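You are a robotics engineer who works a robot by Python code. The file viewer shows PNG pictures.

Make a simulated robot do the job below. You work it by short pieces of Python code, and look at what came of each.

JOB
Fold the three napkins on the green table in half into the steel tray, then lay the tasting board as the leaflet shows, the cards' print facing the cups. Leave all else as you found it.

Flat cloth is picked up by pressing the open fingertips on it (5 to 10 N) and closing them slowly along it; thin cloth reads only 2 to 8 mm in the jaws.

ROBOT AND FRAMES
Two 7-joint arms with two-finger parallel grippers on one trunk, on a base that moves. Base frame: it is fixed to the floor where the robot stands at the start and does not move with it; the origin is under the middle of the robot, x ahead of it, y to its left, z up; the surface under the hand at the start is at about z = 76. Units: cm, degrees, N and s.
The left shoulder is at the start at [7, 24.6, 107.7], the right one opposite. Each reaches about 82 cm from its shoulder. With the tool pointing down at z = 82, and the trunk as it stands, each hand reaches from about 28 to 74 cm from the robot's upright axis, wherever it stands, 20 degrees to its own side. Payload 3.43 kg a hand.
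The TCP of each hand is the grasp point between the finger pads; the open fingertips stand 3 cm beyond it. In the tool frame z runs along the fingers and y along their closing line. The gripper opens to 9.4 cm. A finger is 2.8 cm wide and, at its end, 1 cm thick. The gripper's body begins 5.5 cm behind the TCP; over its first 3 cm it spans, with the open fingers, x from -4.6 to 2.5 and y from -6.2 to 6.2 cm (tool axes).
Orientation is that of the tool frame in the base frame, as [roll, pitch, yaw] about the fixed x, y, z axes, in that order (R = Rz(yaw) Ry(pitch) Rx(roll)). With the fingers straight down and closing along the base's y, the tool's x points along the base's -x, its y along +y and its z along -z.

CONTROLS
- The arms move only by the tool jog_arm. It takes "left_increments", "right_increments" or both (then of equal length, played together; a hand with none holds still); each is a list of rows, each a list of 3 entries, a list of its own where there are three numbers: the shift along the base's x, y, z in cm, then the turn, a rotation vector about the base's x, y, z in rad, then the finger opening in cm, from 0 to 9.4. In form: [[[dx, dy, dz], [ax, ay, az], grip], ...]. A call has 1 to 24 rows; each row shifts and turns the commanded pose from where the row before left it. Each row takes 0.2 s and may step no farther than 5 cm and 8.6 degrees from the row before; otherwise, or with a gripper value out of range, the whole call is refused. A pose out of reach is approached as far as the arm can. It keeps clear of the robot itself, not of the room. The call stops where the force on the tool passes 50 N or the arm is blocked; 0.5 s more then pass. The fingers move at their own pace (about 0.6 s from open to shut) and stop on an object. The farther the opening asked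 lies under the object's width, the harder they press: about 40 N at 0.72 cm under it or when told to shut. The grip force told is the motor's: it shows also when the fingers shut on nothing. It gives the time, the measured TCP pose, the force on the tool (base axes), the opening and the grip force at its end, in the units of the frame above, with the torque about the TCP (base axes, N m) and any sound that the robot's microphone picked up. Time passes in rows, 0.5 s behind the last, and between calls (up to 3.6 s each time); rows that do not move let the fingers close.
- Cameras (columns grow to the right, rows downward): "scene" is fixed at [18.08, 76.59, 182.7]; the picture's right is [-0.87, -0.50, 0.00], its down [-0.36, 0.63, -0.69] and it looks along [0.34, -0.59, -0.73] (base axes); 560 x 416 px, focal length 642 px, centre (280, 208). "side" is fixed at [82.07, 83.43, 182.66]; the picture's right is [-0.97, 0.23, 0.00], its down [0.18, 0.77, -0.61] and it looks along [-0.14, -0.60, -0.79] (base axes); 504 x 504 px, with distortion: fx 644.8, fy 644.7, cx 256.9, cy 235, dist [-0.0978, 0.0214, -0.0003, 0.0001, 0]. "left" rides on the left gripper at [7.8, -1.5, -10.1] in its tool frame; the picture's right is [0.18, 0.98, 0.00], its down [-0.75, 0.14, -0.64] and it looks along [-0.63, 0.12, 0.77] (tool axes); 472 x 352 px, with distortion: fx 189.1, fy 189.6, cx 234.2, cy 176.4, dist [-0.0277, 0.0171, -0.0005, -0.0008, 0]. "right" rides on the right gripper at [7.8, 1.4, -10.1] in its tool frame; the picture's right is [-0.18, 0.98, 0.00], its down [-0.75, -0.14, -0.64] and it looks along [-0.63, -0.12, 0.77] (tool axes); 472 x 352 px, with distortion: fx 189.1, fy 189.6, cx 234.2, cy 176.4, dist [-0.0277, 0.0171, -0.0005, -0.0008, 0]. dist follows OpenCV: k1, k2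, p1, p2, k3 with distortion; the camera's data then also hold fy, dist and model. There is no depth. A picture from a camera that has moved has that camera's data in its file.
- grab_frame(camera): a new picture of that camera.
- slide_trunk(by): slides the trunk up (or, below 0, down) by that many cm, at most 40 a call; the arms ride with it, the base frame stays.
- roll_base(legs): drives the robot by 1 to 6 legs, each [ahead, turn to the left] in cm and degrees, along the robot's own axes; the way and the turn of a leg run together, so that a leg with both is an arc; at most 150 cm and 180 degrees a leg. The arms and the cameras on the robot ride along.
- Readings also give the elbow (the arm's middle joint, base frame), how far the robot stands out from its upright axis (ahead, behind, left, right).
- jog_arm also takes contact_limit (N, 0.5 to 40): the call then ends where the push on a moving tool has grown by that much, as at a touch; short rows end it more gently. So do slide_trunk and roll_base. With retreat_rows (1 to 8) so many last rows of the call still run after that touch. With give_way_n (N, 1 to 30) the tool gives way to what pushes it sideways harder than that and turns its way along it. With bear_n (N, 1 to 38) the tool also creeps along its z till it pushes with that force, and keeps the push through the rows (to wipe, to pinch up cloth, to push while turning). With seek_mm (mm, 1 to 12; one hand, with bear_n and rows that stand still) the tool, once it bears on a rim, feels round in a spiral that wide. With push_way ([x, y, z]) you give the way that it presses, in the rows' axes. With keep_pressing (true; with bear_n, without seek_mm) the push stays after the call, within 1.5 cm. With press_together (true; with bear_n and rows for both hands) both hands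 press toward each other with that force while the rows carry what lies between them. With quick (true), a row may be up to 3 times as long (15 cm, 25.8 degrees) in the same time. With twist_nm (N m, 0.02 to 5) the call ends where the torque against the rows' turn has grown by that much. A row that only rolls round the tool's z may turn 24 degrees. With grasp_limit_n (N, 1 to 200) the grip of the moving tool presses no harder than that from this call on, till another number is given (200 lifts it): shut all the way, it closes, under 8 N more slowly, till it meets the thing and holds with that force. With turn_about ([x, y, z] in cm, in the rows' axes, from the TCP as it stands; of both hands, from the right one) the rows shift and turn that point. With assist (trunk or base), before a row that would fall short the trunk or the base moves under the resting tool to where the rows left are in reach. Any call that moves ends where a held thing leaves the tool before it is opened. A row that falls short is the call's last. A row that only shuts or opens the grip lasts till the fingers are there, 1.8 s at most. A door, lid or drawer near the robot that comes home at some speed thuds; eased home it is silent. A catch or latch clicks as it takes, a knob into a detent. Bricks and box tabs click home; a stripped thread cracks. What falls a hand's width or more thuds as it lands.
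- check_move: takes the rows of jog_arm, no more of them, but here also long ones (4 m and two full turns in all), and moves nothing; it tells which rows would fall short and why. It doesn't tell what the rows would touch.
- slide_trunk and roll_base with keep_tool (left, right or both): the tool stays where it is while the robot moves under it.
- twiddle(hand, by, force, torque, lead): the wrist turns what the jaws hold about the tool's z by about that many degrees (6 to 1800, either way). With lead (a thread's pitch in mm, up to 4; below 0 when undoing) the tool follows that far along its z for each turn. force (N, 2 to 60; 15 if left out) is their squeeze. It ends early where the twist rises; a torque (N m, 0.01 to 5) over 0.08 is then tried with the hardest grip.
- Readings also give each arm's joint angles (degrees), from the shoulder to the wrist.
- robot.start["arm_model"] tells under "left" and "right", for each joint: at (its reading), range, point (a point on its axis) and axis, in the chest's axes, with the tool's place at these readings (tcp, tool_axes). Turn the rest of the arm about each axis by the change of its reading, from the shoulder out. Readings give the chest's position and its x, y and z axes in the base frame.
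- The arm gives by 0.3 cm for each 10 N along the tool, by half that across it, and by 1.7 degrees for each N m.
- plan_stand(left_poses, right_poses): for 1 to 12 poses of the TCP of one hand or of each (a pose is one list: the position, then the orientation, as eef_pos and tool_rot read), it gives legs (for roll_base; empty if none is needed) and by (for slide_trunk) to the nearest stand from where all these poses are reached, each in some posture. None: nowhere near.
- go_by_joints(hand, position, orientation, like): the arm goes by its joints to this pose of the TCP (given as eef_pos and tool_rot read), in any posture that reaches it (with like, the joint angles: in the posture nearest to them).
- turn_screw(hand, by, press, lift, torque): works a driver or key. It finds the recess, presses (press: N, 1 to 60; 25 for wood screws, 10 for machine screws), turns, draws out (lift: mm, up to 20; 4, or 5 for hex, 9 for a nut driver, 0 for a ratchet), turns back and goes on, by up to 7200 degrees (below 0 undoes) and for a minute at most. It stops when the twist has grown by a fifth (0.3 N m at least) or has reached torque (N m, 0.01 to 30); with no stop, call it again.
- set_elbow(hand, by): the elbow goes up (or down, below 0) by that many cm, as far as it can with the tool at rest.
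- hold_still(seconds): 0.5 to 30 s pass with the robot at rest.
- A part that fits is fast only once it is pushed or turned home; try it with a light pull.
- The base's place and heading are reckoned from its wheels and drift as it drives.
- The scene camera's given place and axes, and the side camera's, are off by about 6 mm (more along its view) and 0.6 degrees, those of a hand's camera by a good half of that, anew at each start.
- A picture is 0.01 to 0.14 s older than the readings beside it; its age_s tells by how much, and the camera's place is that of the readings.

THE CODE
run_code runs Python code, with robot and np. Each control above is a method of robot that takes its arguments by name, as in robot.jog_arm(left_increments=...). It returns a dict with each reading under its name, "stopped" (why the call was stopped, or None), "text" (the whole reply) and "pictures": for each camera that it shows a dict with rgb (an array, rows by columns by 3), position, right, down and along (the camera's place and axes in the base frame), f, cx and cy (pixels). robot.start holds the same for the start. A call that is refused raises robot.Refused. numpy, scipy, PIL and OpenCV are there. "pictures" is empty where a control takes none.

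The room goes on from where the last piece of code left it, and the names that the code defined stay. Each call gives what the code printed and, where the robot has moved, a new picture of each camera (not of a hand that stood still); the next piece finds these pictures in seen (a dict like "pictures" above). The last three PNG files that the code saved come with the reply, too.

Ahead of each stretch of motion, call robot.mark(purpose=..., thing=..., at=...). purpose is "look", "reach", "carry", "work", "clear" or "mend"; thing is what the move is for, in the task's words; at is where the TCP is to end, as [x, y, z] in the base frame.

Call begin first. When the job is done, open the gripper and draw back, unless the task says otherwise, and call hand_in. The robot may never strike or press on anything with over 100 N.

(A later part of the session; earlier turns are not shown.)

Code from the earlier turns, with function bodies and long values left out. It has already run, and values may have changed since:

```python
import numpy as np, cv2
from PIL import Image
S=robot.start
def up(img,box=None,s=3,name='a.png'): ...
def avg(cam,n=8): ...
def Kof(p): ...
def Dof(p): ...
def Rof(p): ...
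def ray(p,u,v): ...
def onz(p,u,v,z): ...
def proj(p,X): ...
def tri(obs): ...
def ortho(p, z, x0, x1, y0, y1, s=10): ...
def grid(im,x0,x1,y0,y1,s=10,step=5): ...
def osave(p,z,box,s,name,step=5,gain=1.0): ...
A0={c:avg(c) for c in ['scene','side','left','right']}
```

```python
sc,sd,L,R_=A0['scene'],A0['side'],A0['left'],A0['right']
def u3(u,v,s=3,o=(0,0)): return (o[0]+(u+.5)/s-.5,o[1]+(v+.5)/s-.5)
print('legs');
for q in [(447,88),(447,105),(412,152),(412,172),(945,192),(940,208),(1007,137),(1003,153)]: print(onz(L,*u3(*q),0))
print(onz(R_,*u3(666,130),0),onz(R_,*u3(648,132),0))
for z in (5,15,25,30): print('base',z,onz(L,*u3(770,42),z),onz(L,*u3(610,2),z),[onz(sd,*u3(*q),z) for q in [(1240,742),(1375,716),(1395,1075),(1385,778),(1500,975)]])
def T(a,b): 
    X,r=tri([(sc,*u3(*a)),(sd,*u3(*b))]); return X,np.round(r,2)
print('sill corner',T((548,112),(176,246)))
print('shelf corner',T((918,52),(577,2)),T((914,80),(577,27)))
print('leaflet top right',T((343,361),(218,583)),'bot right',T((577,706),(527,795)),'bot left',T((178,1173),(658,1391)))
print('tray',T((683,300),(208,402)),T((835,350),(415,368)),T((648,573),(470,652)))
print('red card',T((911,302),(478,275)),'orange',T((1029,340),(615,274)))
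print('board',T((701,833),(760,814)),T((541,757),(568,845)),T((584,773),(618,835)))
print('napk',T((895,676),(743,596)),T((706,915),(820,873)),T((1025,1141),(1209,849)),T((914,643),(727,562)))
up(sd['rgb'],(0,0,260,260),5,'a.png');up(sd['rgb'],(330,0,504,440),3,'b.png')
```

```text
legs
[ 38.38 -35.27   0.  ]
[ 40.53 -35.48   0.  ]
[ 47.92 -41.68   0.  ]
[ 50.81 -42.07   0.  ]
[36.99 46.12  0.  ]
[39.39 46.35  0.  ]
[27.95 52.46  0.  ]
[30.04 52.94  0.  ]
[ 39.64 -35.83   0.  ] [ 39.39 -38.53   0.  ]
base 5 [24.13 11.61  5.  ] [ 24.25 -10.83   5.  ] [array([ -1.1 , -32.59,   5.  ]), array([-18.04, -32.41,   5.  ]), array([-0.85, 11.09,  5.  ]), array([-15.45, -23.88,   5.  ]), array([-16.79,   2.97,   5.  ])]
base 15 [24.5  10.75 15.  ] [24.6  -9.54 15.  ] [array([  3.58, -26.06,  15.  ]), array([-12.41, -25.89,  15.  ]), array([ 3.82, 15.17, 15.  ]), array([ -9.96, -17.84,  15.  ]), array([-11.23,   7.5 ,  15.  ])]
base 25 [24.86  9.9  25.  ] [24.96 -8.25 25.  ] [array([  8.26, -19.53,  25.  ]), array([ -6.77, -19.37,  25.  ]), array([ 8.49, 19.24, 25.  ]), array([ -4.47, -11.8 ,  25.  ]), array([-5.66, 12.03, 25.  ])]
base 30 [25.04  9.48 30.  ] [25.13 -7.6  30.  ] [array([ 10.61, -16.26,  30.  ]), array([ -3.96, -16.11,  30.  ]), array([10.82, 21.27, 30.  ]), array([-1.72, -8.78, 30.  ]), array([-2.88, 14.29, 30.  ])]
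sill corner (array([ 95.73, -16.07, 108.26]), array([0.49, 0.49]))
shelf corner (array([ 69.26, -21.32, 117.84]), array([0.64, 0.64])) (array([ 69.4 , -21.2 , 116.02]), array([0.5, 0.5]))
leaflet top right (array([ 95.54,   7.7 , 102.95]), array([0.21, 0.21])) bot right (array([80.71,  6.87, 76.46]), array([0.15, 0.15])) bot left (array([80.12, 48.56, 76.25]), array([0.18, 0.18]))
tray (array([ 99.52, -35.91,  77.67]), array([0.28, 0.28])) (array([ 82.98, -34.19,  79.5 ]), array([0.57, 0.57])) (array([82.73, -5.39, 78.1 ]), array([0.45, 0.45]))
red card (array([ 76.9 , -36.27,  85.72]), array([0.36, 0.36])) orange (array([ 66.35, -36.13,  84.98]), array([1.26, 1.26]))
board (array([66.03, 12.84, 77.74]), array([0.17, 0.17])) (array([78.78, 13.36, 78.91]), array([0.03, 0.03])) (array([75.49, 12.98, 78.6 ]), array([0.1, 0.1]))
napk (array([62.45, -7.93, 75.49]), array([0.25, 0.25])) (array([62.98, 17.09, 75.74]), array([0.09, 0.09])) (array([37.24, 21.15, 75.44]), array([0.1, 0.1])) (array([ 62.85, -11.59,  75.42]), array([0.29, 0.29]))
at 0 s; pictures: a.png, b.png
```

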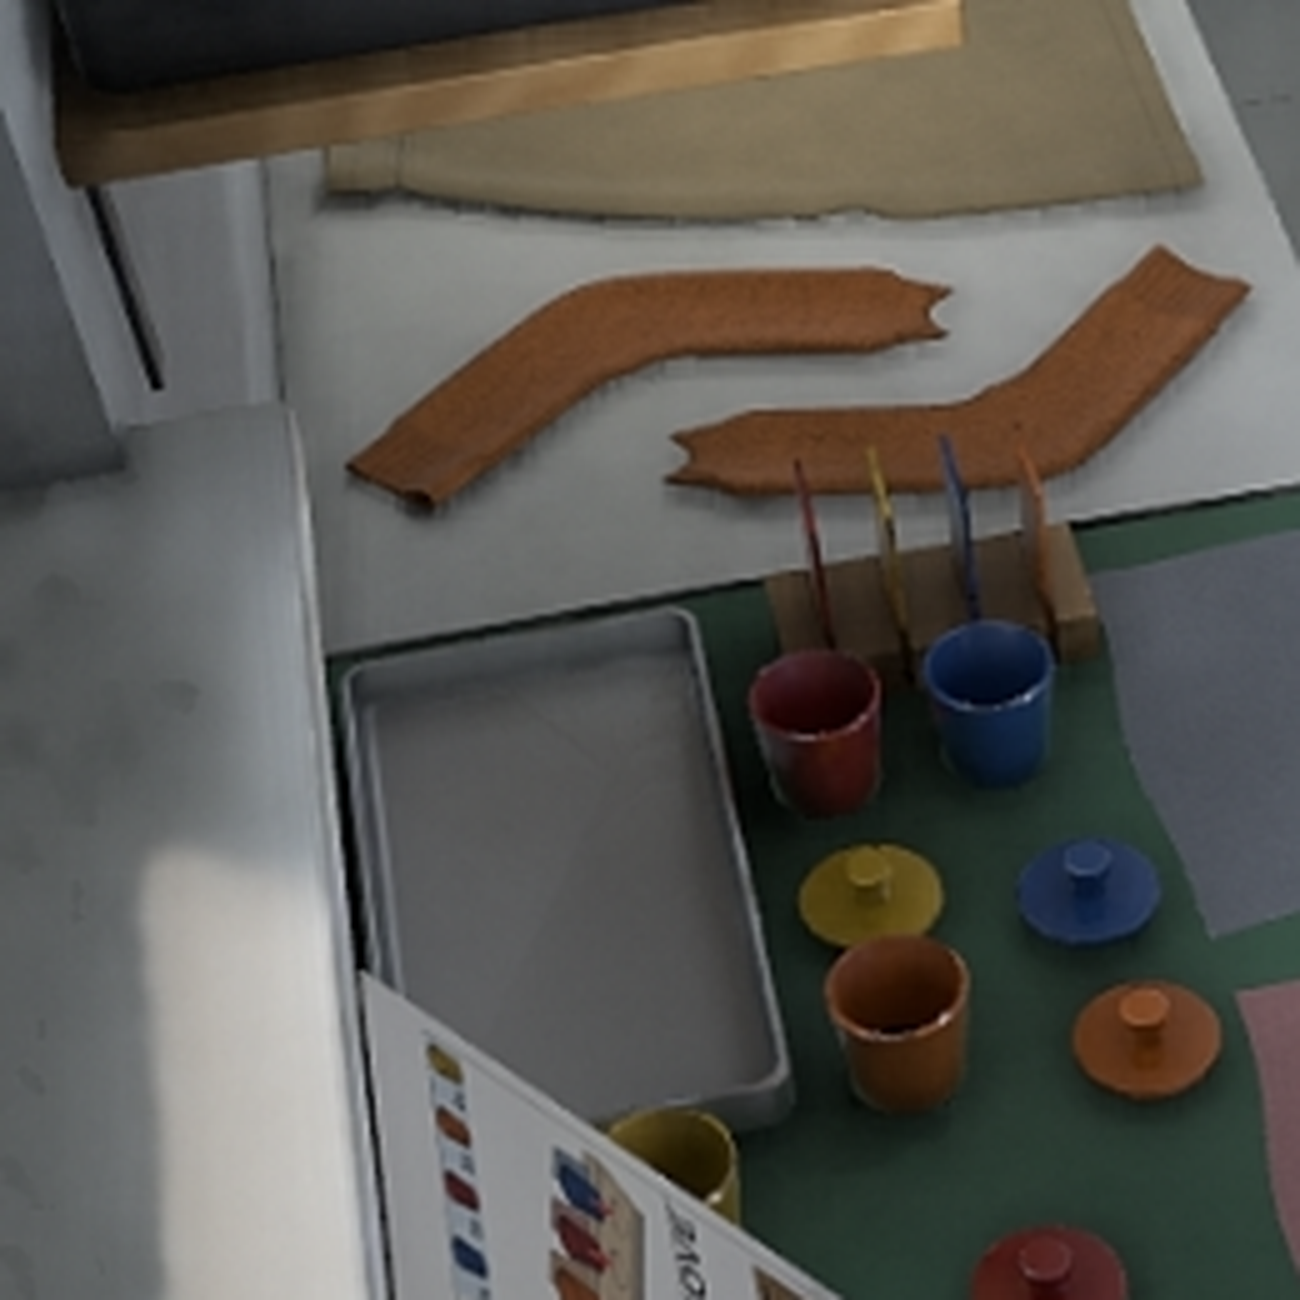

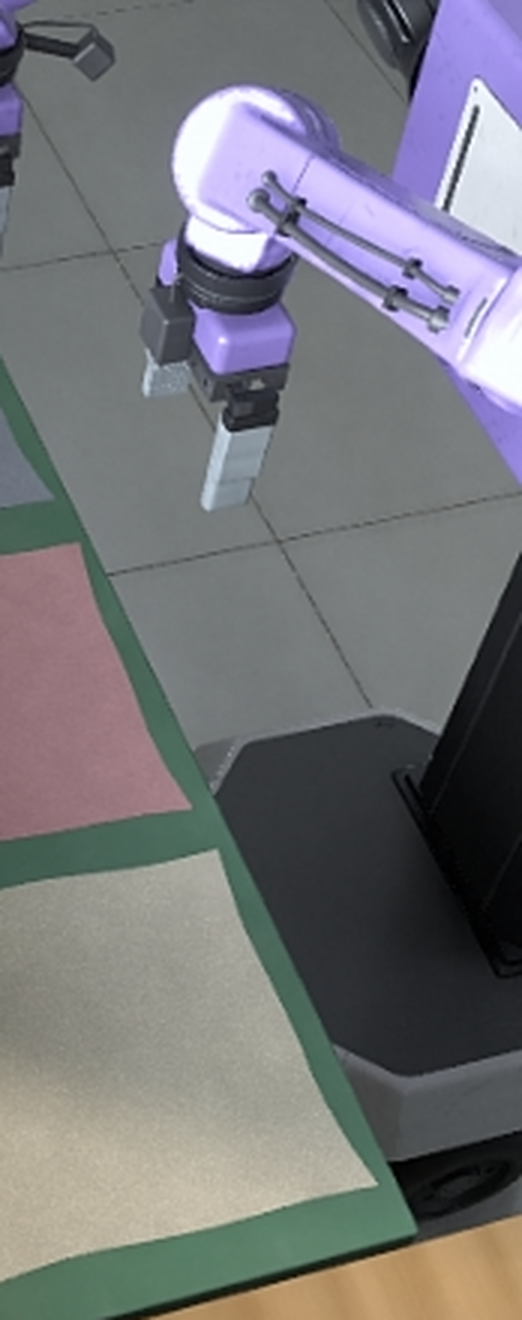

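```python
from scipy.spatial.transform import Rotation as Rot, Slerp
from scipy.optimize import least_squares
AM=S['arm_model']
def fk(h,q):
    m=AM[h];Rm=np.eye(3);t=np.zeros(3);pts=[]
    for i in range(7):
        p=np.array(m['point'][i]);a=np.array(m['axis'][i]);a=a/np.linalg.norm(a)
        pts.append(Rm@p+t)
        Ri=Rot.from_rotvec(a*np.radians(q[i]-m['at'][i])).as_matrix()
        t=Rm@(p-Ri@p)+t;Rm=Rm@Ri
    return Rm@np.array(m['tcp'])+t,Rm@np.array(m['tool_axes']).T,np.array(pts)
def Rz(a): return Rot.from_euler('z',a,degrees=True).as_matrix()
def Ry(a): return Rot.from_euler('y',a,degrees=True).as_matrix()
def Rx(a): return Rot.from_euler('x',a,degrees=True).as_matrix()
def ori(yaw,tilt=0,az=0):
    # fingers down with given yaw, then leaned so that they point toward azimuth az by tilt
    return Rz(az)@Ry(-tilt)@Rz(-az)@Rz(yaw)@Rx(180)
def rpy(Rm): return Rot.from_matrix(Rm).as_euler('xyz',degrees=True)
def mat(e): return Rot.from_euler('xyz',e,degrees=True).as_matrix()
print(ori(90,30)[:,2])
def toStart(P,Rm,st):
    # pose in room when robot stands at st=(x,y,heading) -> the same relative pose for the present stand
    Q=Rz(-st[2]); return Q@(np.array(P)-[st[0],st[1],0]),Q@Rm
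def longrow(p0,R0,p1,R1,g=5): return [list(map(float,np.array(p1)-p0)),list(map(float,Rot.from_matrix(R1@R0.T).as_rotvec())),g]
def chk(st,Lw=None,Rw=None,cur=None):
    cur=cur or S;kw={}
    for h,W in (('left',Lw),('right',Rw)):
        if not W: continue
        p=np.array(cur[h+'_eef_pos']);Rm=mat(cur[h+'_tool_rot']);rows=[]
        for P,Q in W:
            if st is not None: P,Q=toStart(P,Q,st)
            rows.append(longrow(p,Rm,P,Q));p=np.array(P,float);Rm=Q
        kw[h+'_increments']=rows
    return robot.check_move(**kw)
def nap(yc,yl=90,yr=-90):
    Lw=[([50.5,yc+9.5,90],ori(yl)),([50.5,yc+9.5,79],ori(yl)),([52,yc+9.5,98],ori(yl,10)),([75,-11,98],ori(yl,30)),([95.5,-11,91],ori(yl,35)),([86,-11,82],ori(yl,30))]
    Rw=[([50.5,yc-9.5,90],ori(yr)),([50.5,yc-9.5,79],ori(yr)),([52,yc-9.5,98],ori(yr,10)),([75,-30,98],ori(yr,30)),([95.5,-30,91],ori(yr,35)),([86,-30,82],ori(yr,30))]
    return Lw,Rw
r=chk((22,-5,-10),*nap(-23));print(r)
for yc in (5.5,34):
    print(chk((22,-5,-10),*nap(yc))['text'])
```

```text
[ 0.5  -0.   -0.87]
{'stopped': None, 'text': 'left hand would fall short: row 1, 2, 3, 4, 5, 6 (row 1: joint 7 at its end (1 is at the shoulder); short by 2.0 cm and 13.0 degrees; another posture of the arm reaches the last pose; with assist the robot looks for a place from which the rows are in reach)\nright hand would fall short: row 3 (row 3: joint 4 at its end (1 is at the shoulder); short by 9.5 cm and 6.0 degrees; another posture of the arm reaches the last pose; with assist the robot looks for a place from which the rows are in reach)', 'left hand would fall short': 'row 1, 2, 3, 4, 5, 6 (row 1: joint 7 at its end (1 is at the shoulder); short by 2.0 cm and 13.0 degrees; another posture of the arm reaches the last pose; with assist the robot looks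 for a place from which the rows are in reach)', 'right hand would fall short': 'row 3 (row 3: joint 4 at its end (1 is at the shoulder); short by 9.5 cm and 6.0 degrees; another posture of the arm reaches the last pose; with assist the robot looks for a place from which the rows are in reach)', 'pictures': {}}
left hand would fall short: row 1, 2, 3, 4, 5, 6 (row 1: joint 4, 7 at its end (1 is at the shoulder); short by 11.6 cm and 36.0 degrees; another posture of the arm reaches the last pose; with assist the robot looks for a place from which the rows are in reach)
right hand would fall short: row 2, 3 (row 2: the arm would meet the other arm; short by 6.1 cm and 0.0 degrees; another posture of the arm reaches the last pose; with assist the robot looks for a place from which the rows are in reach)
left hand would fall short: row 1, 2, 3, 4, 5, 6 (row 1: joint 4 at its end (1 is at the shoulder); short by 35.3 cm and 54.0 degrees; another posture of the arm reaches the last pose; with assist the robot looks for a place from which the rows are in reach)
right hand would fall short: row 1, 2, 3, 4 (row 1: the arm would meet the other arm; short by 22.5 cm and 34.0 degrees; another posture of the arm reaches the last pose; with assist the robot looks for a place from which the rows are in reach)
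at 0 s; pictures: scene, side
```

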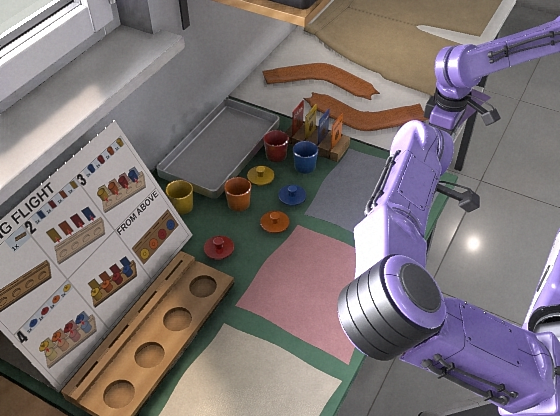

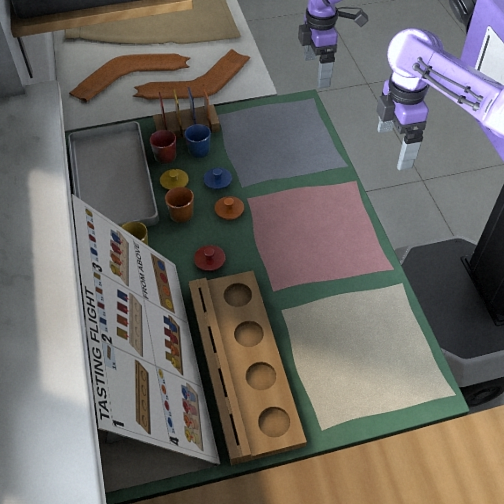

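```python
def short(r): 
    return r['text'].replace('; with assist the robot looks for a place from which the rows are in reach','').replace(' (1 is at the shoulder)','')
def pick(yc,d=9.5,yl=-90,yr=-90,x=50.5):
    return ([([x,yc+d,92],ori(yl)),([x,yc+d,78.5],ori(yl)),([x+3,yc+d,99],ori(yl,15))],
            [([x,yc-d,92],ori(yr)),([x,yc-d,78.5],ori(yr)),([x+3,yc-d,99],ori(yr,15))])
print('pink',short(chk((0,0,0),*pick(5.5))))
def tray(d=9.5,yl=-90,yr=-90,yc=-20.5):
    W=[(70,98,15),(85,97,30),(95.5,91,35),(86,81,20)]
    return [([x,yc+d,z],ori(yl,t)) for x,z,t in W],[([x,yc-d,z],ori(yr,t)) for x,z,t in W]
for st in [(24,-4,-12),(26,-4,-14),(29,-5,-22),(28,-4,-16)]:
    print(st,short(chk(st,*tray())))
for st in [(26,-4,-14),(20,-3,-14),(14,-1,-14),(14,-1,-25)]:
    print('blue',st,short(chk(st,*pick(-23.3))))
for st in [(14,-1,15),(14,-1,25),(10,0,25),(18,-2,30),(20,-2,35)]:
    print('cream',st,short(chk(st,*pick(34,x=50))))
```

```text
pink every row is in reach
(24, -4, -12) every row is in reach
(26, -4, -14) every row is in reach
(29, -5, -22) every row is in reach
(28, -4, -16) every row is in reach
blue (26, -4, -14) right hand would fall short: row 1, 2, 3 (row 1: joint 4 at its end; short by 1.6 cm and 12.0 degrees; the last pose is in reach with the trunk moved by -5.0 cm)
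blue (20, -3, -14) every row is in reach
blue (14, -1, -14) every row is in reach
blue (14, -1, -25) every row is in reach
cream (14, -1, 15) every row is in reach
cream (14, -1, 25) every row is in reach
cream (10, 0, 25) every row is in reach
cream (18, -2, 30) every row is in reach
cream (20, -2, 35) every row is in reach
at 0 s; pictures: scene, side
```

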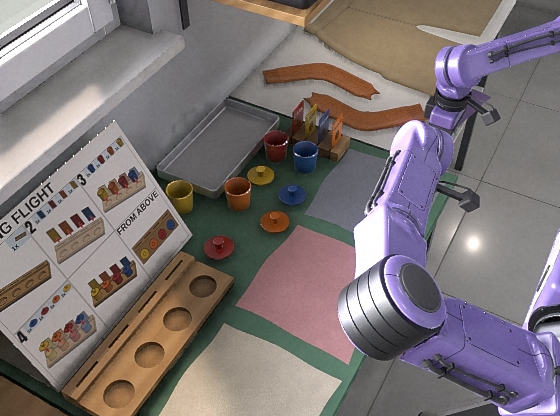

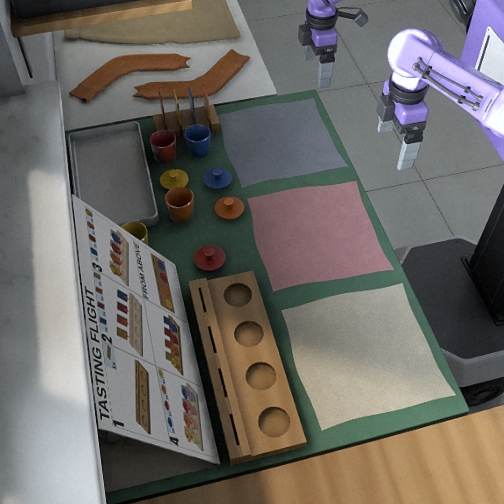

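```python
for d in (9,8.5,8,7.5,7): print(d,short(chk((0,0,0),*pick(5.5,d))))
print('right cam housing',T((1500,350),(1103,55)),T((1465,375),(1085,80)))
def pick2(yc,d=9.5,x=50.5):
    W=[(x+6,95,5),(x,86,0),(x,78.5,0),(x+2,90,0),(x+8,98,5)]
    return [([a,yc+d,z],ori(-90,t)) for a,z,t in W],[([a,yc-d,z],ori(-90,t)) for a,z,t in W]
for st in [(21,-3,-10),(22,-4,-10),(22,-6,-8),(23,-4,-12),(23,-2,-14),(24,-2,-14),(24,0,-16),(25,0,-18)]:
    a,b=pick2(-23.3);c,d=tray()
    print(st,short(chk(st,c[:1]+a+c,d[:1]+b+d)))
```

```text
9 every row is in reach
8.5 every row is in reach
8 every row is in reach
7.5 every row is in reach
7 every row is in reach
right cam housing (array([ 30.49, -29.89, 103.04]), array([0.91, 0.91])) (array([ 32.  , -28.87, 101.45]), array([0.6, 0.6]))
(21, -3, -10) every row is in reach
(22, -4, -10) every row is in reach
(22, -6, -8) every row is in reach
(23, -4, -12) every row is in reach
(23, -2, -14) every row is in reach
(24, -2, -14) every row is in reach
(24, 0, -16) every row is in reach
(25, 0, -18) every row is in reach
at 0 s; pictures: scene, side
```

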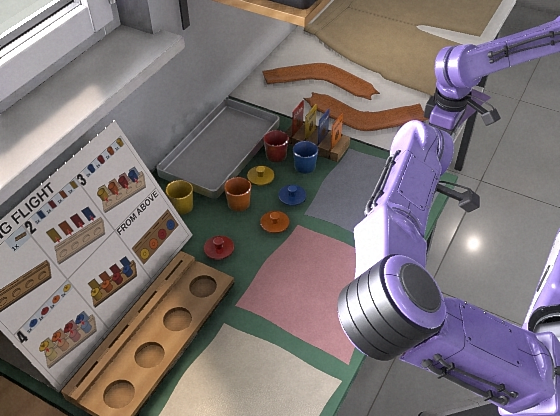

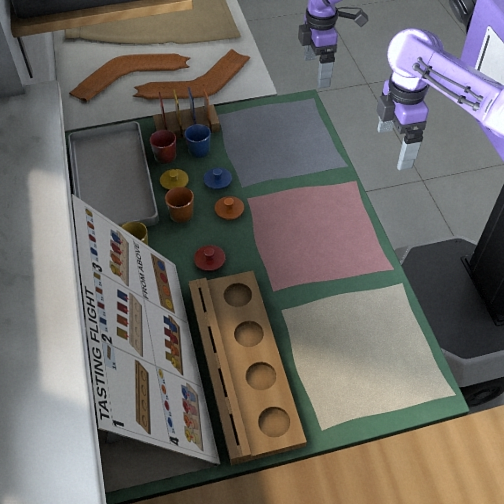

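```python
from scipy.interpolate import PchipInterpolator
ST={'r':S}
def cur(h): r=ST['r']; return np.array(r[h+'_eef_pos'],float),mat(r[h+'_tool_rot'])
GR={'left':9.4,'right':9.4}
def plan(W,v=4.0,w=7.5,ramp=2.0,start=None):
    # W: {hand:[(pos,R,grip),...]} equal lengths
    P={};n=None
    for h,ws in W.items():
        p0,R0=cur(h) if start is None else start[h]
        ps=[p0]+[np.array(a[0],float) for a in ws];Rs=[R0]+[a[1] for a in ws];gs=[GR[h]]+[a[2] for a in ws]
        P[h]=(np.array(ps),Rs,np.array(gs,float));n=len(ps)
    cost=np.zeros(n-1)
    for h,(ps,Rs,gs) in P.items():
        for i in range(n-1):
            cost[i]=max(cost[i],np.linalg.norm(ps[i+1]-ps[i])/v,np.degrees(Rot.from_matrix(Rs[i+1]@Rs[i].T).magnitude())/w,0.05)
    s=np.r_[0,np.cumsum(cost)];ss=np.linspace(0,s[-1],600)
    F={h:(PchipInterpolator(s,ps),Slerp(s,Rot.from_matrix(np.array(Rs))),gs) for h,(ps,Rs,gs) in P.items()}
    c=np.zeros(len(ss)-1)
    for h,(fp,fr,gs) in F.items():
        rr=fr(ss); c=np.maximum(c,np.maximum(np.linalg.norm(np.diff(fp(ss),axis=0),axis=1)/v,np.degrees((rr[1:]*rr[:-1].inv()).magnitude())/w))
    C=np.r_[0,np.cumsum(c+1e-9)];tot=C[-1]
    N=int(np.ceil(tot+min(ramp,tot)));t=(np.arange(N)+.5)
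    sp=np.minimum(1,np.minimum(t,N-t)/max(ramp,1e-6));u=np.r_[0,np.cumsum(sp)];u=u/u[-1]*tot
    sk=np.clip(np.interp(u,C,ss),0,s[-1]);out={}
    for h,(fp,fr,gs) in F.items():
        pp=fp(sk);rr=fr(sk);g=np.interp(sk,s,gs)
        out[h]=[[list(map(float,pp[i+1]-pp[i])),list(map(float,(rr[i+1]*rr[i].inv()).as_rotvec())),float(np.clip(g[i+1],0,9.4))] for i in range(N)]
    return out
def show(r,hands=('left','right')):
    if r.get('stopped'): print('STOPPED',r['stopped'])
    for h in hands:
        print(h,r[h+'_eef_pos'],r[h+'_tool_rot'],'F',r[h+'_wrist_force'],'w',r[h+'_grip_width'],r[h+'_grip_force'],'elb',r[h+'_elbow'])
    ex=[l for l in r['text'].split('\n') if not l.startswith(('left_','right_','time','trunk travel','stands','chest'))]
    print(' | '.join(ex),'chest z',r['chest position'][2],'t',r['time'])
def jog(rows,quiet=False,**kw):
    n=len(next(iter(rows.values())));k=int(np.ceil(n/24));m=int(np.ceil(n/k))
    for i in range(0,n,m):
        r=robot.jog_arm(**{h+'_increments':v[i:i+m] for h,v in rows.items()},**kw);ST['r']=r
        for h,v in rows.items(): GR[h]=v[i:i+m][-1][2]
        if r['stopped']: break
    if not quiet: show(r,list(rows))
    return r
def test(rows):
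    n=len(next(iter(rows.values())));k=int(np.ceil(n/24));out={}
    for h,v in rows.items():
        o=[]
        for i in range(0,n,k):
            Rm=Rot.identity();d=np.zeros(3)
            for a in v[i:i+k]: d+=a[0];Rm=Rot.from_rotvec(a[1])*Rm
            o.append([list(map(float,d)),list(map(float,Rm.as_rotvec())),a[2]])
        out[h+'_increments']=o
    return short(robot.check_move(**out))
def go(W,v=4.0,w=7.5,ramp=2.0,**kw):
    rows=plan(W,v,w,ramp);t=test(rows)
    if 'every row' not in t: print('NOT MOVED:',t);return None
    return jog(rows,**kw)
D=ori(-90)
robot.mark(purpose='reach',thing='pink napkin',at=[50.3,15,79])
r=go({'left':[([50.3,15,87],D,6.5)],'right':[([50.2,-4,87],D,6.5)]})
print(r['text'])
```

```text
left [50.33, 14.99, 86.9] [179.7, 0.0, -90.0] F [-0.3, -0.2, -0.1] w 6.59 0.1 elb [30.2, 39.2, 117.5]
right [50.19, -3.97, 87.02] [-179.9, -0.1, -90.0] F [1.0, -1.1, 0.5] w 6.59 0.1 elb [34.1, -31.9, 115.5]
left joints allow a turn about the tool's z of: [110.0, -230.0] | right joints allow a turn about the tool's z of: [220.0, -190.0] | robot x, y, heading: [-0.07, -0.29, -0.1] chest z 107.67 t 3.7
time: 3.7
left_eef_pos: [50.33, 14.99, 86.9]
left_tool_rot: [179.7, 0.0, -90.0]
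left_wrist_force: [-0.3, -0.2, -0.1]
left_torque: [0.01, -0.05, -0.01]
left_grip_width: 6.59
left_grip_force: 0.1
left_joint angles: [116.8, 34.8, 54.4, 100.7, 86.5, 80.8, -57.9]
left_elbow: [30.2, 39.2, 117.5]
right_eef_pos: [50.19, -3.97, 87.02]
right_tool_rot: [-179.9, -0.1, -90.0]
right_wrist_force: [1.0, -1.1, 0.5]
right_torque: [0.15, 0.12, 0.01]
right_grip_width: 6.59
right_grip_force: 0.1
right_joint angles: [108.6, 19.7, 65.1, 91.6, -47.4, -85.6, 0.1]
right_elbow: [34.1, -31.9, 115.5]
left joints allow a turn about the tool's z of: [110.0, -230.0]
right joints allow a turn about the tool's z of: [220.0, -190.0]
trunk travel left (down, up): [-65.7, 18.3]
robot x, y, heading: [-0.07, -0.29, -0.1]
stands out: [56.0, 27.0, 47.0, 39.0]
chest position: [0.01, 0.01, 107.67]
chest axes: [[1.0, 0.0, -0.0001], [0.0, 1.0, -0.0001], [0.0001, 0.0001, 1.0]]
at 4 s; pictures: scene, right, left, side
```

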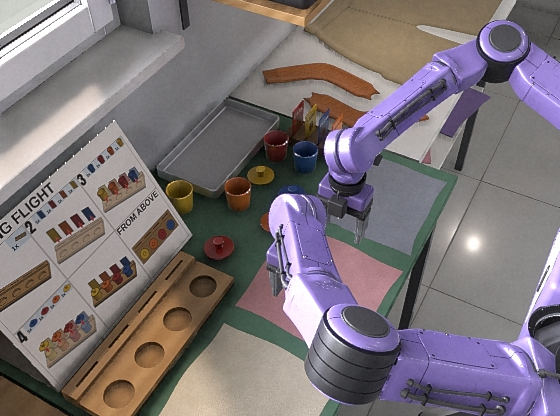

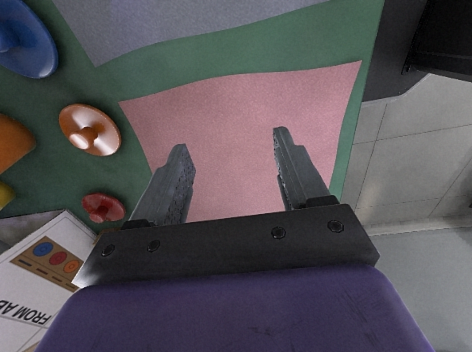

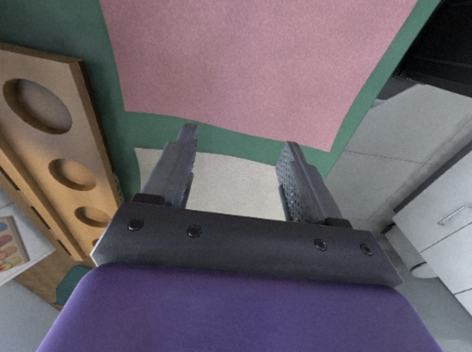

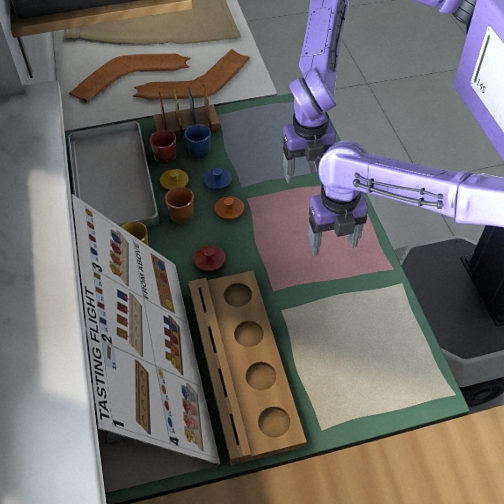

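```python
A1={c:avg(c,6) for c in ['scene','side','left','right']}
for A,r_ in ((A0,S),(A1,ST['r'])):
    for c,p in A.items(): p['cam']=c;p['stand']=0
from scipy.ndimage import map_coordinates
def samp(p,X):
    uv=proj(p,X);im=p['rgb'].astype(float)
    return np.stack([map_coordinates(im[...,k],[uv[:,1],uv[:,0]],order=1,mode='nearest') for k in range(3)],-1),uv
def edge_pt(p,X,n,half=0.9,N=61):
    t=np.linspace(-half,half,N);c,uv=samp(p,X+t[:,None]*n)
    H,W_=p['rgb'].shape[:2]
    if (uv<1).any() or (uv[:,0]>W_-2).any() or (uv[:,1]>H-2).any(): return None
    a=c[:8].mean(0);b=c[-8:].mean(0)
    if np.linalg.norm(a-b)<20: return None
    f=(c-a)@(b-a)/((b-a)@(b-a));i=np.argmax(f>0.5)
    if i==0: return None
    return X+n*(t[i-1]+(t[i]-t[i-1])*(0.5-f[i-1])/(f[i]-f[i-1]))
def corner(p,c,sx,sy,z=75.7):
    # sx,sy: inward directions
    c=np.array([c[0],c[1],z],float)
    for it in range(3):
        e1=[edge_pt(p,c+np.array([sx*t,0,0]),np.array([0,1.,0]),1.2 if it==0 else 0.8) for t in np.linspace(1.3 if it==0 else 0.7,2.8,12)]
        e2=[edge_pt(p,c+np.array([0,sy*t,0]),np.array([1.,0,0]),1.2 if it==0 else 0.8) for t in np.linspace(1.3 if it==0 else 0.7,2.8,12)]
        if any(e is None for e in e1+e2): return None
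        e1=np.array(e1);e2=np.array(e2)
        a=np.polyfit(e1[:,0],e1[:,1],1);b=np.polyfit(e2[:,1],e2[:,0],1)
        x=(b[0]*a[1]+b[1])/(1-a[0]*b[0]);c=np.array([x,a[0]*x+a[1],z])
    res=max(np.std(np.polyval(a,e1[:,0])-e1[:,1]),np.std(np.polyval(b,e2[:,1])-e2[:,0]))
    return c,res
NC={'cNL':((36.7,46.6),1,-1),'cNR':((37.3,21.7),1,1),'cFL':((61.9,47),-1,-1),'cFR':((62.4,22),-1,1),
    'pNL':((37.7,18.1),1,-1),'pNR':((37.3,-6.8),1,1),'pFL':((62.8,17.5),-1,-1),'pFR':((62.4,-7.5),-1,1),
    'bNL':((37.5,-11.5),1,-1),'bNR':((38.5,-36.2),1,1),'bFL':((62.8,-11),-1,-1),'bFR':((63.5,-35.8),-1,1)}
vis={('0','side'):list(NC),('0','scene'):['cNR','cFR','pFL','pFR','bFL','pNL'],('0','left'):['cNL','cNR','pNL','pNR','pFL','bNL'],('0','right'):['bNL','bNR','pNR'],
     ('1','scene'):['pNR','bNR','bNL'],('1','left'):['pFL','pNL','cFR'],('1','right'):['pFR','pNR','bFL']}
OBS=[]
for (a,c),ks in vis.items():
    p=(A0 if a=='0' else A1)[c]
    for k in ks:
        o=corner(p,*NC[k])
        print(a,c,k,None if o is None else (o[0][:2],round(o[1],3)))
        if o is not None and o[1]<0.06: OBS.append((p,k,proj(p,o[0])[0],0.35 if c in('side','scene') else 0.5))
osave(A1['left'],75.7,(30,85,-20,50),14,'a.png');osave(A1['right'],75.7,(30,85,-30,40),14,'b.png')
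```

```text
0 side cNL (array([36.74, 46.17]), np.float64(0.015))
0 side cNR (array([37.47, 21.34]), np.float64(0.02))
0 side cFL (array([61.96, 46.67]), np.float64(0.022))
0 side cFR (array([62.62, 21.7 ]), np.float64(0.022))
0 side pNL (array([37.9 , 17.87]), np.float64(0.023))
0 side pNR (array([37.53, -7.08]), np.float64(0.023))
0 side pFL (array([63.07, 17.26]), np.float64(0.016))
0 side pFR (array([62.7 , -7.54]), np.float64(0.016))
0 side bNL None
0 side bNR (array([ 38.66, -36.42]), np.float64(0.03))
0 side bFL (array([ 63.  , -10.89]), np.float64(0.038))
0 side bFR (array([ 63.69, -35.93]), np.float64(0.045))
0 scene cNR (array([37.08, 21.18]), np.float64(0.019))
0 scene cFR (array([62.67, 21.63]), np.float64(0.017))
0 scene pFL (array([63.06, 17.15]), np.float64(0.016))
0 scene pFR (array([62.73, -8.21]), np.float64(0.032))
0 scene bFL None
0 scene pNL (array([37.56, 17.7 ]), np.float64(0.023))
0 left cNL (array([36.51, 47.63]), np.float64(0.027))
0 left cNR (array([37.02, 22.28]), np.float64(0.009))
0 left pNL (array([37.42, 18.7 ]), np.float64(0.024))
0 left pNR (array([36.84, -6.57]), np.float64(0.013))
0 left pFL (array([62.83, 17.79]), np.float64(0.022))
0 left bNL (array([ 37.18, -11.41]), np.float64(0.043))
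0 right bNL (array([ 37.58, -11.65]), np.float64(0.022))
0 right bNR (array([ 38.52, -36.92]), np.float64(0.017))
0 right pNR None
1 scene pNR (array([37.16, -7.79]), np.float64(0.033))
1 scene bNR None
1 scene bNL (array([ 37.49, -12.48]), np.float64(0.03))
1 left pFL (array([62.5 , 17.42]), np.float64(0.01))
1 left pNL (array([36.73, 18.31]), np.float64(0.009))
1 left cFR (array([62.16, 22.27]), np.float64(0.032))
1 right pFR (array([62.82, -7.22]), np.float64(0.011))
1 right pNR (array([37.  , -6.49]), np.float64(0.01))
1 right bFL (array([ 63.08, -10.73]), np.float64(0.016))
at 4 s; pictures: a.png, b.png
```

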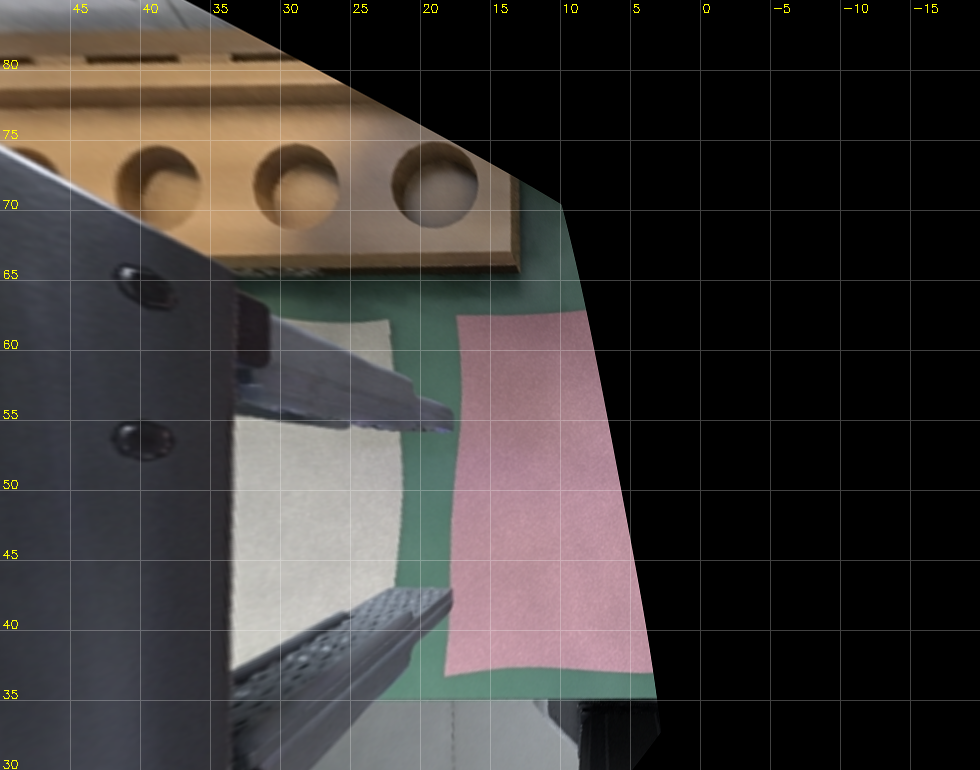

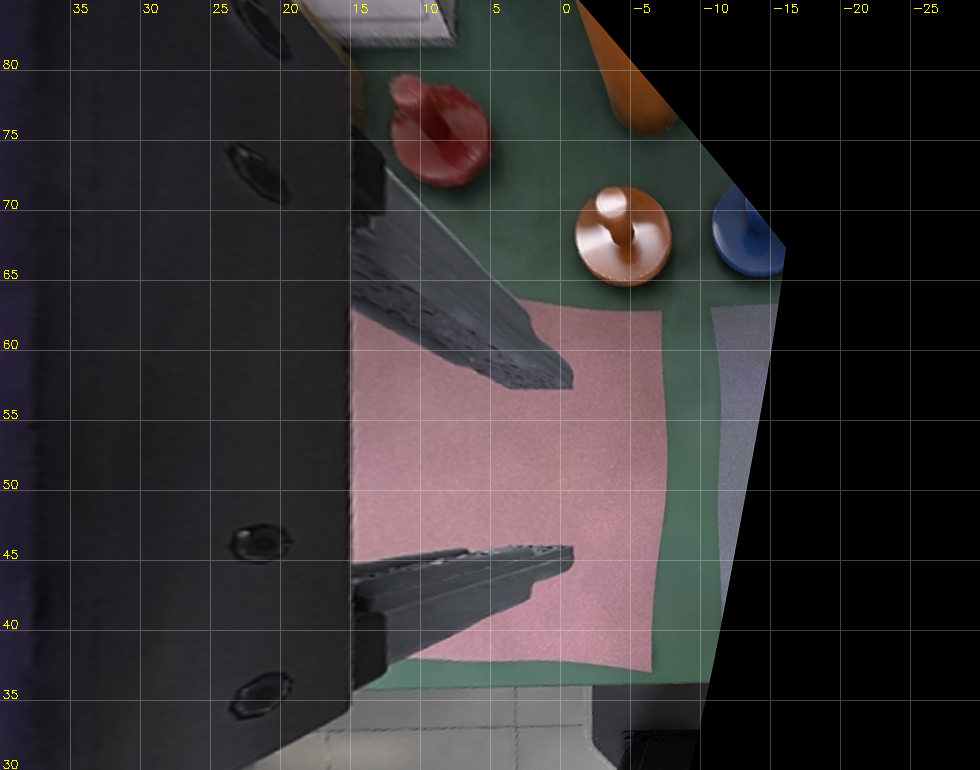

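```python
CAL={c:np.zeros(6) for c in ('scene','side','left','right')}
DR={0:np.zeros(3)};STP={0:np.zeros(3)}   # drift of each stand (dx,dy,dheading about the stand), stand places
def fixp(p,cal=None,dr=None):
    cal=(cal or CAL)[p['cam']];q=dict(p);Rm=Rof(p).T
    U,_,Vt=np.linalg.svd(Rm);Rm=U@Vt
    pos=np.array(p['position'],float)+Rm@cal[:3];Rm=Rm@Rot.from_rotvec(np.radians(cal[3:])).as_matrix()
    if p['cam'] in('left','right'):
        d=(dr or DR)[p['stand']];c=np.r_[STP[p['stand']][:2],0];Q=Rz(d[2])
        pos=c+Q@(pos-c)+[d[0],d[1],0];Rm=Q@Rm
    q['position']=pos;q['right'],q['down'],q['along']=Rm.T;return q
PTS={k:np.array([*v[0],75.7]) for k,v in NC.items()}
FLAT=set(NC);ZT=[75.8];ZPRI=[76,1.0];EXTRA=[]
def ba(verbose=True):
    ks=sorted({o[1] for o in OBS});cams=list(CAL);sts=[s for s in DR if s!=0]
    x0=np.r_[np.concatenate([CAL[c] for c in cams]),np.concatenate([DR[s] for s in sts]) if sts else [],ZT[0],np.concatenate([PTS[k] for k in ks])]
    def un(x):
        cal={c:x[6*i:6*i+6] for i,c in enumerate(cams)};n=24
        dr={0:np.zeros(3)};dr.update({s:x[n+3*i:n+3*i+3] for i,s in enumerate(sts)});n+=3*len(sts)
        return cal,dr,x[n],{k:x[n+1+3*i:n+4+3*i] for i,k in enumerate(ks)}
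    def res(x,split=False):
        cal,dr,zt,P=un(x);out=[];cache={}
        for p,k,uv,s in OBS:
            if id(p) not in cache: cache[id(p)]=fixp(p,cal,dr)
            out.append((proj(cache[id(p)],P[k])[0]-uv)/s)
        if split: return out
        for c in cams:
            f=1 if c in('scene','side') else 0.55
            out.append(cal[c]/(f*np.array([.4,.4,.7,.4,.4,.4])))
        for s in sts: out.append(dr[s]/np.array([1,1,1.]))
        out.append([(zt-ZPRI[0])/ZPRI[1]]);out.append([(P[k][2]-zt)/0.04 for k in ks if k in FLAT])
        for f in EXTRA: out.append(np.atleast_1d(f(cal,dr,zt,P)))
        return np.concatenate(out)
    s=least_squares(res,x0,loss='soft_l1',f_scale=2.0);cal,dr,zt,P=un(s.x)
    CAL.update(cal);DR.update(dr);ZT[0]=zt;PTS.update(P)
    if verbose:
        e=res(s.x,True);print('rms',np.sqrt(np.mean(np.square(e))),'zt',zt)
        for c in cams: print(c,CAL[c])
        print(DR)
        for o,a in zip(OBS,e):
            if np.abs(a).max()>2.5: print('out',o[0]['cam'],o[1],a*o[3])
ba()
for k in NC: print(k,PTS[k])
```

```text
rms 0.43176397203959604 zt 76.20847273405391
scene [ 0.09  0.05  0.72 -0.1   0.03  0.3 ]
side [ 0.28 -0.01 -0.93  0.12  0.07  0.16]
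left [-0.36  0.02 -0.04 -0.13  0.   -0.15]
right [ 0.21 -0.16 -0.24  0.1   0.13 -0.02]
{0: array([0., 0., 0.])}
cNL [36.4  46.56 76.21]
cNR [37.   21.62 76.21]
cFL [61.68 46.98 76.21]
cFR [62.27 21.98 76.24]
pNL [37.43 18.15 76.21]
pNR [36.94 -6.89 76.22]
pFL [62.68 17.4  76.18]
pFR [62.23 -7.54 76.2 ]
bNL [ 37.22 -11.6   76.21]
bNR [ 38.11 -36.46  76.22]
bFL [ 62.51 -10.97  76.19]
bFR [ 63.14 -36.07  76.21]
at 4 s; pictures: none, as the robot has not moved
```

```python
D1=ori(-91.2)
r=go({'left':[([50.15,14.5,79.8],D1,6.5)],'right':[([49.8,-4.5,79.8],D1,6.5)]},v=3)
def still(gs): return [[[0,0,0],[0,0,0],float(g)] for g in gs]
robot.mark(purpose='work',thing='pink napkin',at=[50.15,14.5,79])
gs=[6.5]*5+list(np.linspace(6.5,0,14)[1:])+[0,0]
r=jog({'left':still(gs),'right':still(gs)},bear_n=7)
```

```text
left [50.15, 14.5, 79.87] [-179.8, -0.2, -91.1] F [0.2, 0.7, 0.5] w 6.59 0.0 elb [31.9, 38.3, 114.2]
right [49.85, -4.5, 79.84] [179.7, 0.0, -91.2] F [0.6, 0.8, 0.8] w 6.59 0.0 elb [34.9, -31.6, 111.9]
left joints allow a turn about the tool's z of: [120.0, -230.0] | right joints allow a turn about the tool's z of: [220.0, -180.0] | robot x, y, heading: [-0.07, -0.29, -0.1] chest z 107.63 t 5.2
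left [49.99, 14.43, 79.02] [-179.8, 0.2, -91.2] F [-0.4, 0.6, 8.2] w 0.18 39.9 elb [32.1, 38.0, 113.7]
right [49.65, -4.45, 79.15] [-179.8, 0.1, -91.3] F [-1.1, 0.0, 6.0] w 0.22 39.8 elb [35.0, -31.4, 111.8]
left joints allow a turn about the tool's z of: [120.0, -230.0] | right joints allow a turn about the tool's z of: [220.0, -180.0] | robot x, y, heading: [-0.07, -0.29, -0.1] chest z 107.63 t 9.8
at 10 s; pictures: scene, right, left, side
```

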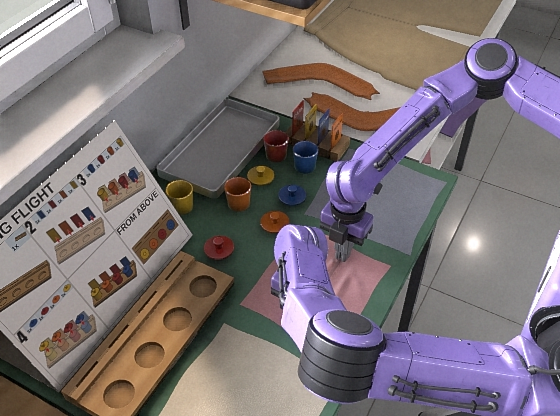

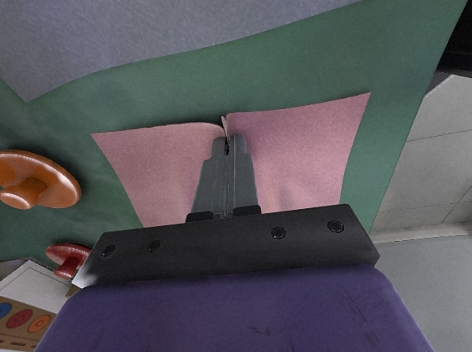

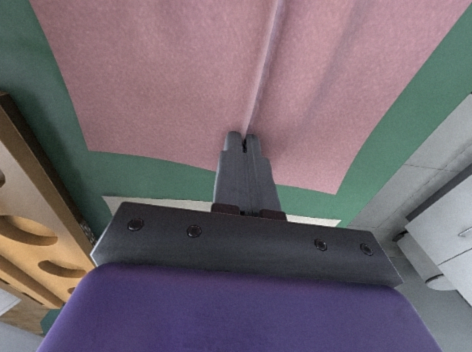

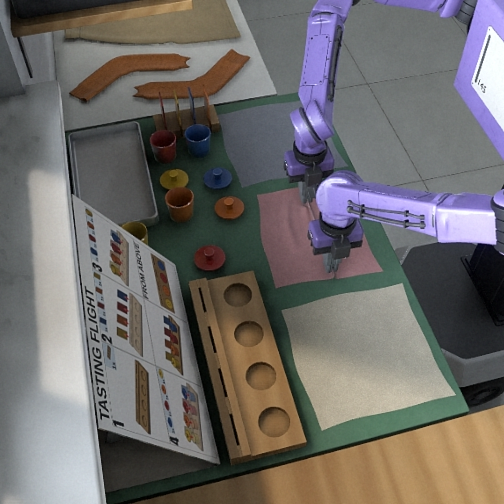

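```python
def snap(c,n=4,stand=None):
    p=avg(c,n);p['cam']=c;p['stand']=STAND[0] if stand is None else stand;return p
STAND=[0]
B={c:snap(c) for c in ('left','right','side')}
osave(fixp(B['left']),76.2,(33,68,-10,25),25,'a.png',step=2);osave(fixp(B['right']),76.2,(33,68,-15,20),25,'b.png',step=2)
up(B['side']['rgb'],(240,160,420,300),6,'c.png')
```

```text
at 10 s; pictures: a.png, b.png, c.png
```

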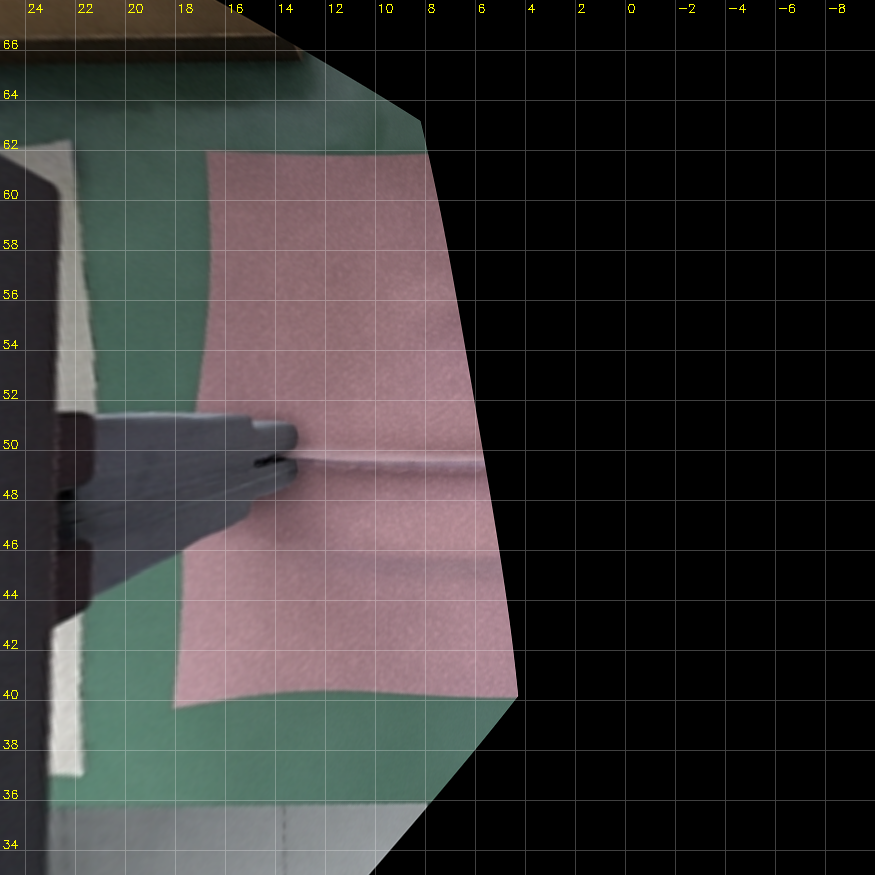

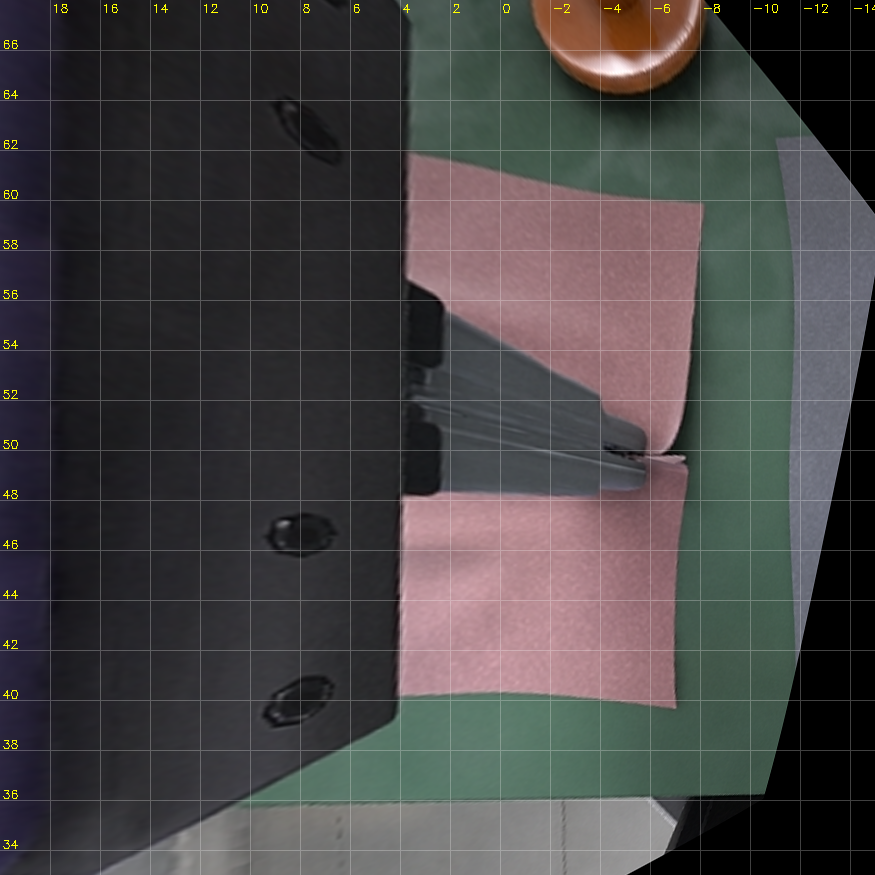

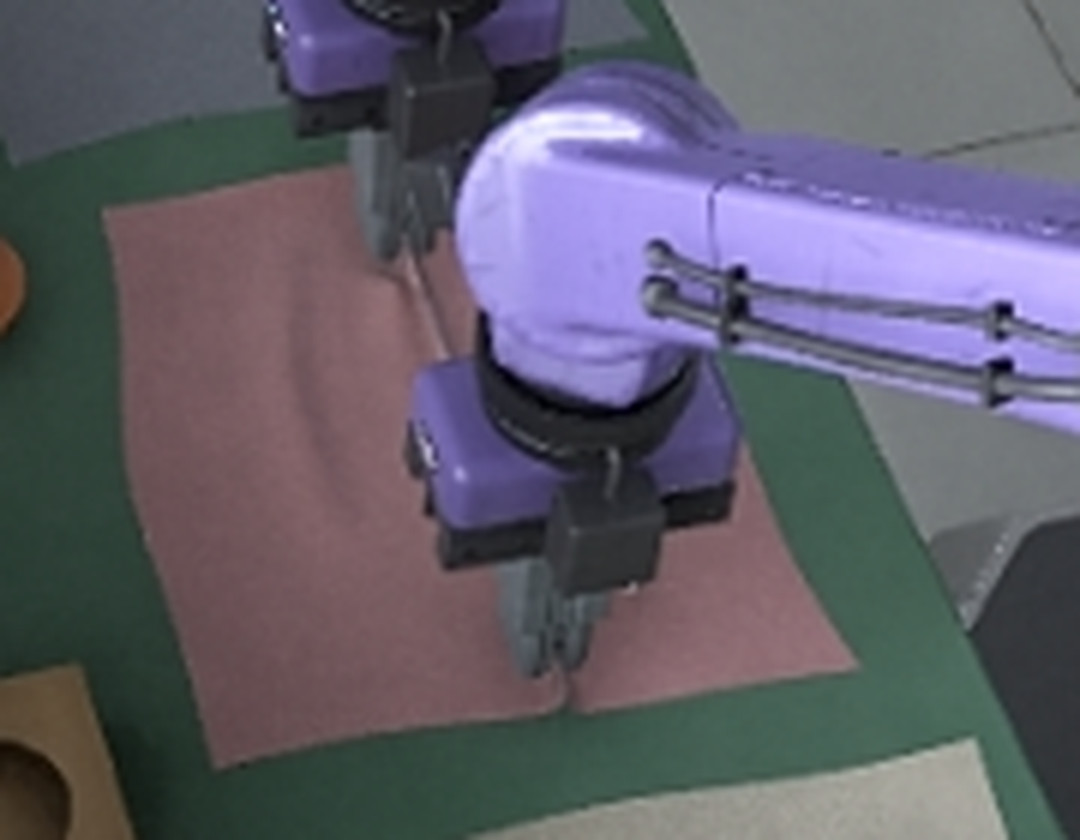

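```python
sc,sd=fixp(A0['scene']),fixp(A0['side'])
print('sill corner',T((548,112),(176,246)))
print('shelf corner',T((918,52),(577,2)),T((914,80),(577,27)))
print('leaflet top right',T((343,361),(218,583)),'bot right',T((577,706),(527,795)),'bot left',T((178,1173),(658,1391)))
print('wrist top',T((1250,363),(1235,88)))
print('red card',T((911,302),(478,275)))
for n,a,b in [('red',(829,412),(489,417)),('blue',(916,445),(594,400)),('orange',(714,558),(538,591))]: print('cup',n,T(a,b))
for n,a,b in [('yellow',(781,507),(522,520)),('blue',(877,563),(653,515)),('orange',(824,644),(686,602)),('red',(655,720),(627,755))]: print('knob',n,T(a,b))
osave(sd,78.6,(70,104,-42,4),28,'a.png',step=2,gain=1.6);osave(sc,78.6,(70,104,-42,4),28,'b.png',step=2,gain=1.4)
```

```text
sill corner (array([ 95.45, -16.61, 108.05]), array([0.1, 0.1]))
shelf corner (array([ 68.74, -21.24, 117.99]), array([0.16, 0.16])) (array([ 68.87, -21.11, 116.18]), array([0.03, 0.03]))
leaflet top right (array([ 95.36,   7.22, 102.67]), array([0.01, 0.01])) bot right (array([80.35,  6.86, 76.61]), array([0.01, 0.01])) bot left (array([79.9 , 48.54, 76.41]), array([0.02, 0.02]))
wrist top (array([ 37.27,   4.12, 123.57]), array([0.05, 0.05]))
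red card (array([ 76.39, -36.16,  85.93]), array([0.08, 0.08]))
cup red (array([ 77.68, -24.9 ,  81.76]), array([0.14, 0.14]))
cup blue (array([ 69.65, -24.56,  82.03]), array([0.16, 0.16]))
cup orange (array([76.89, -6.62, 81.69]), array([0.05, 0.05]))
knob yellow (array([ 76.79, -15.94,  79.28]), array([0.04, 0.04]))
knob blue (array([ 67.28, -14.15,  79.32]), array([0.09, 0.09]))
knob orange (array([66.67, -5.21, 79.22]), array([0.01, 0.01]))
knob red (array([73.34,  6.95, 79.14]), array([0.07, 0.07]))
at 10 s; pictures: a.png, b.png
```

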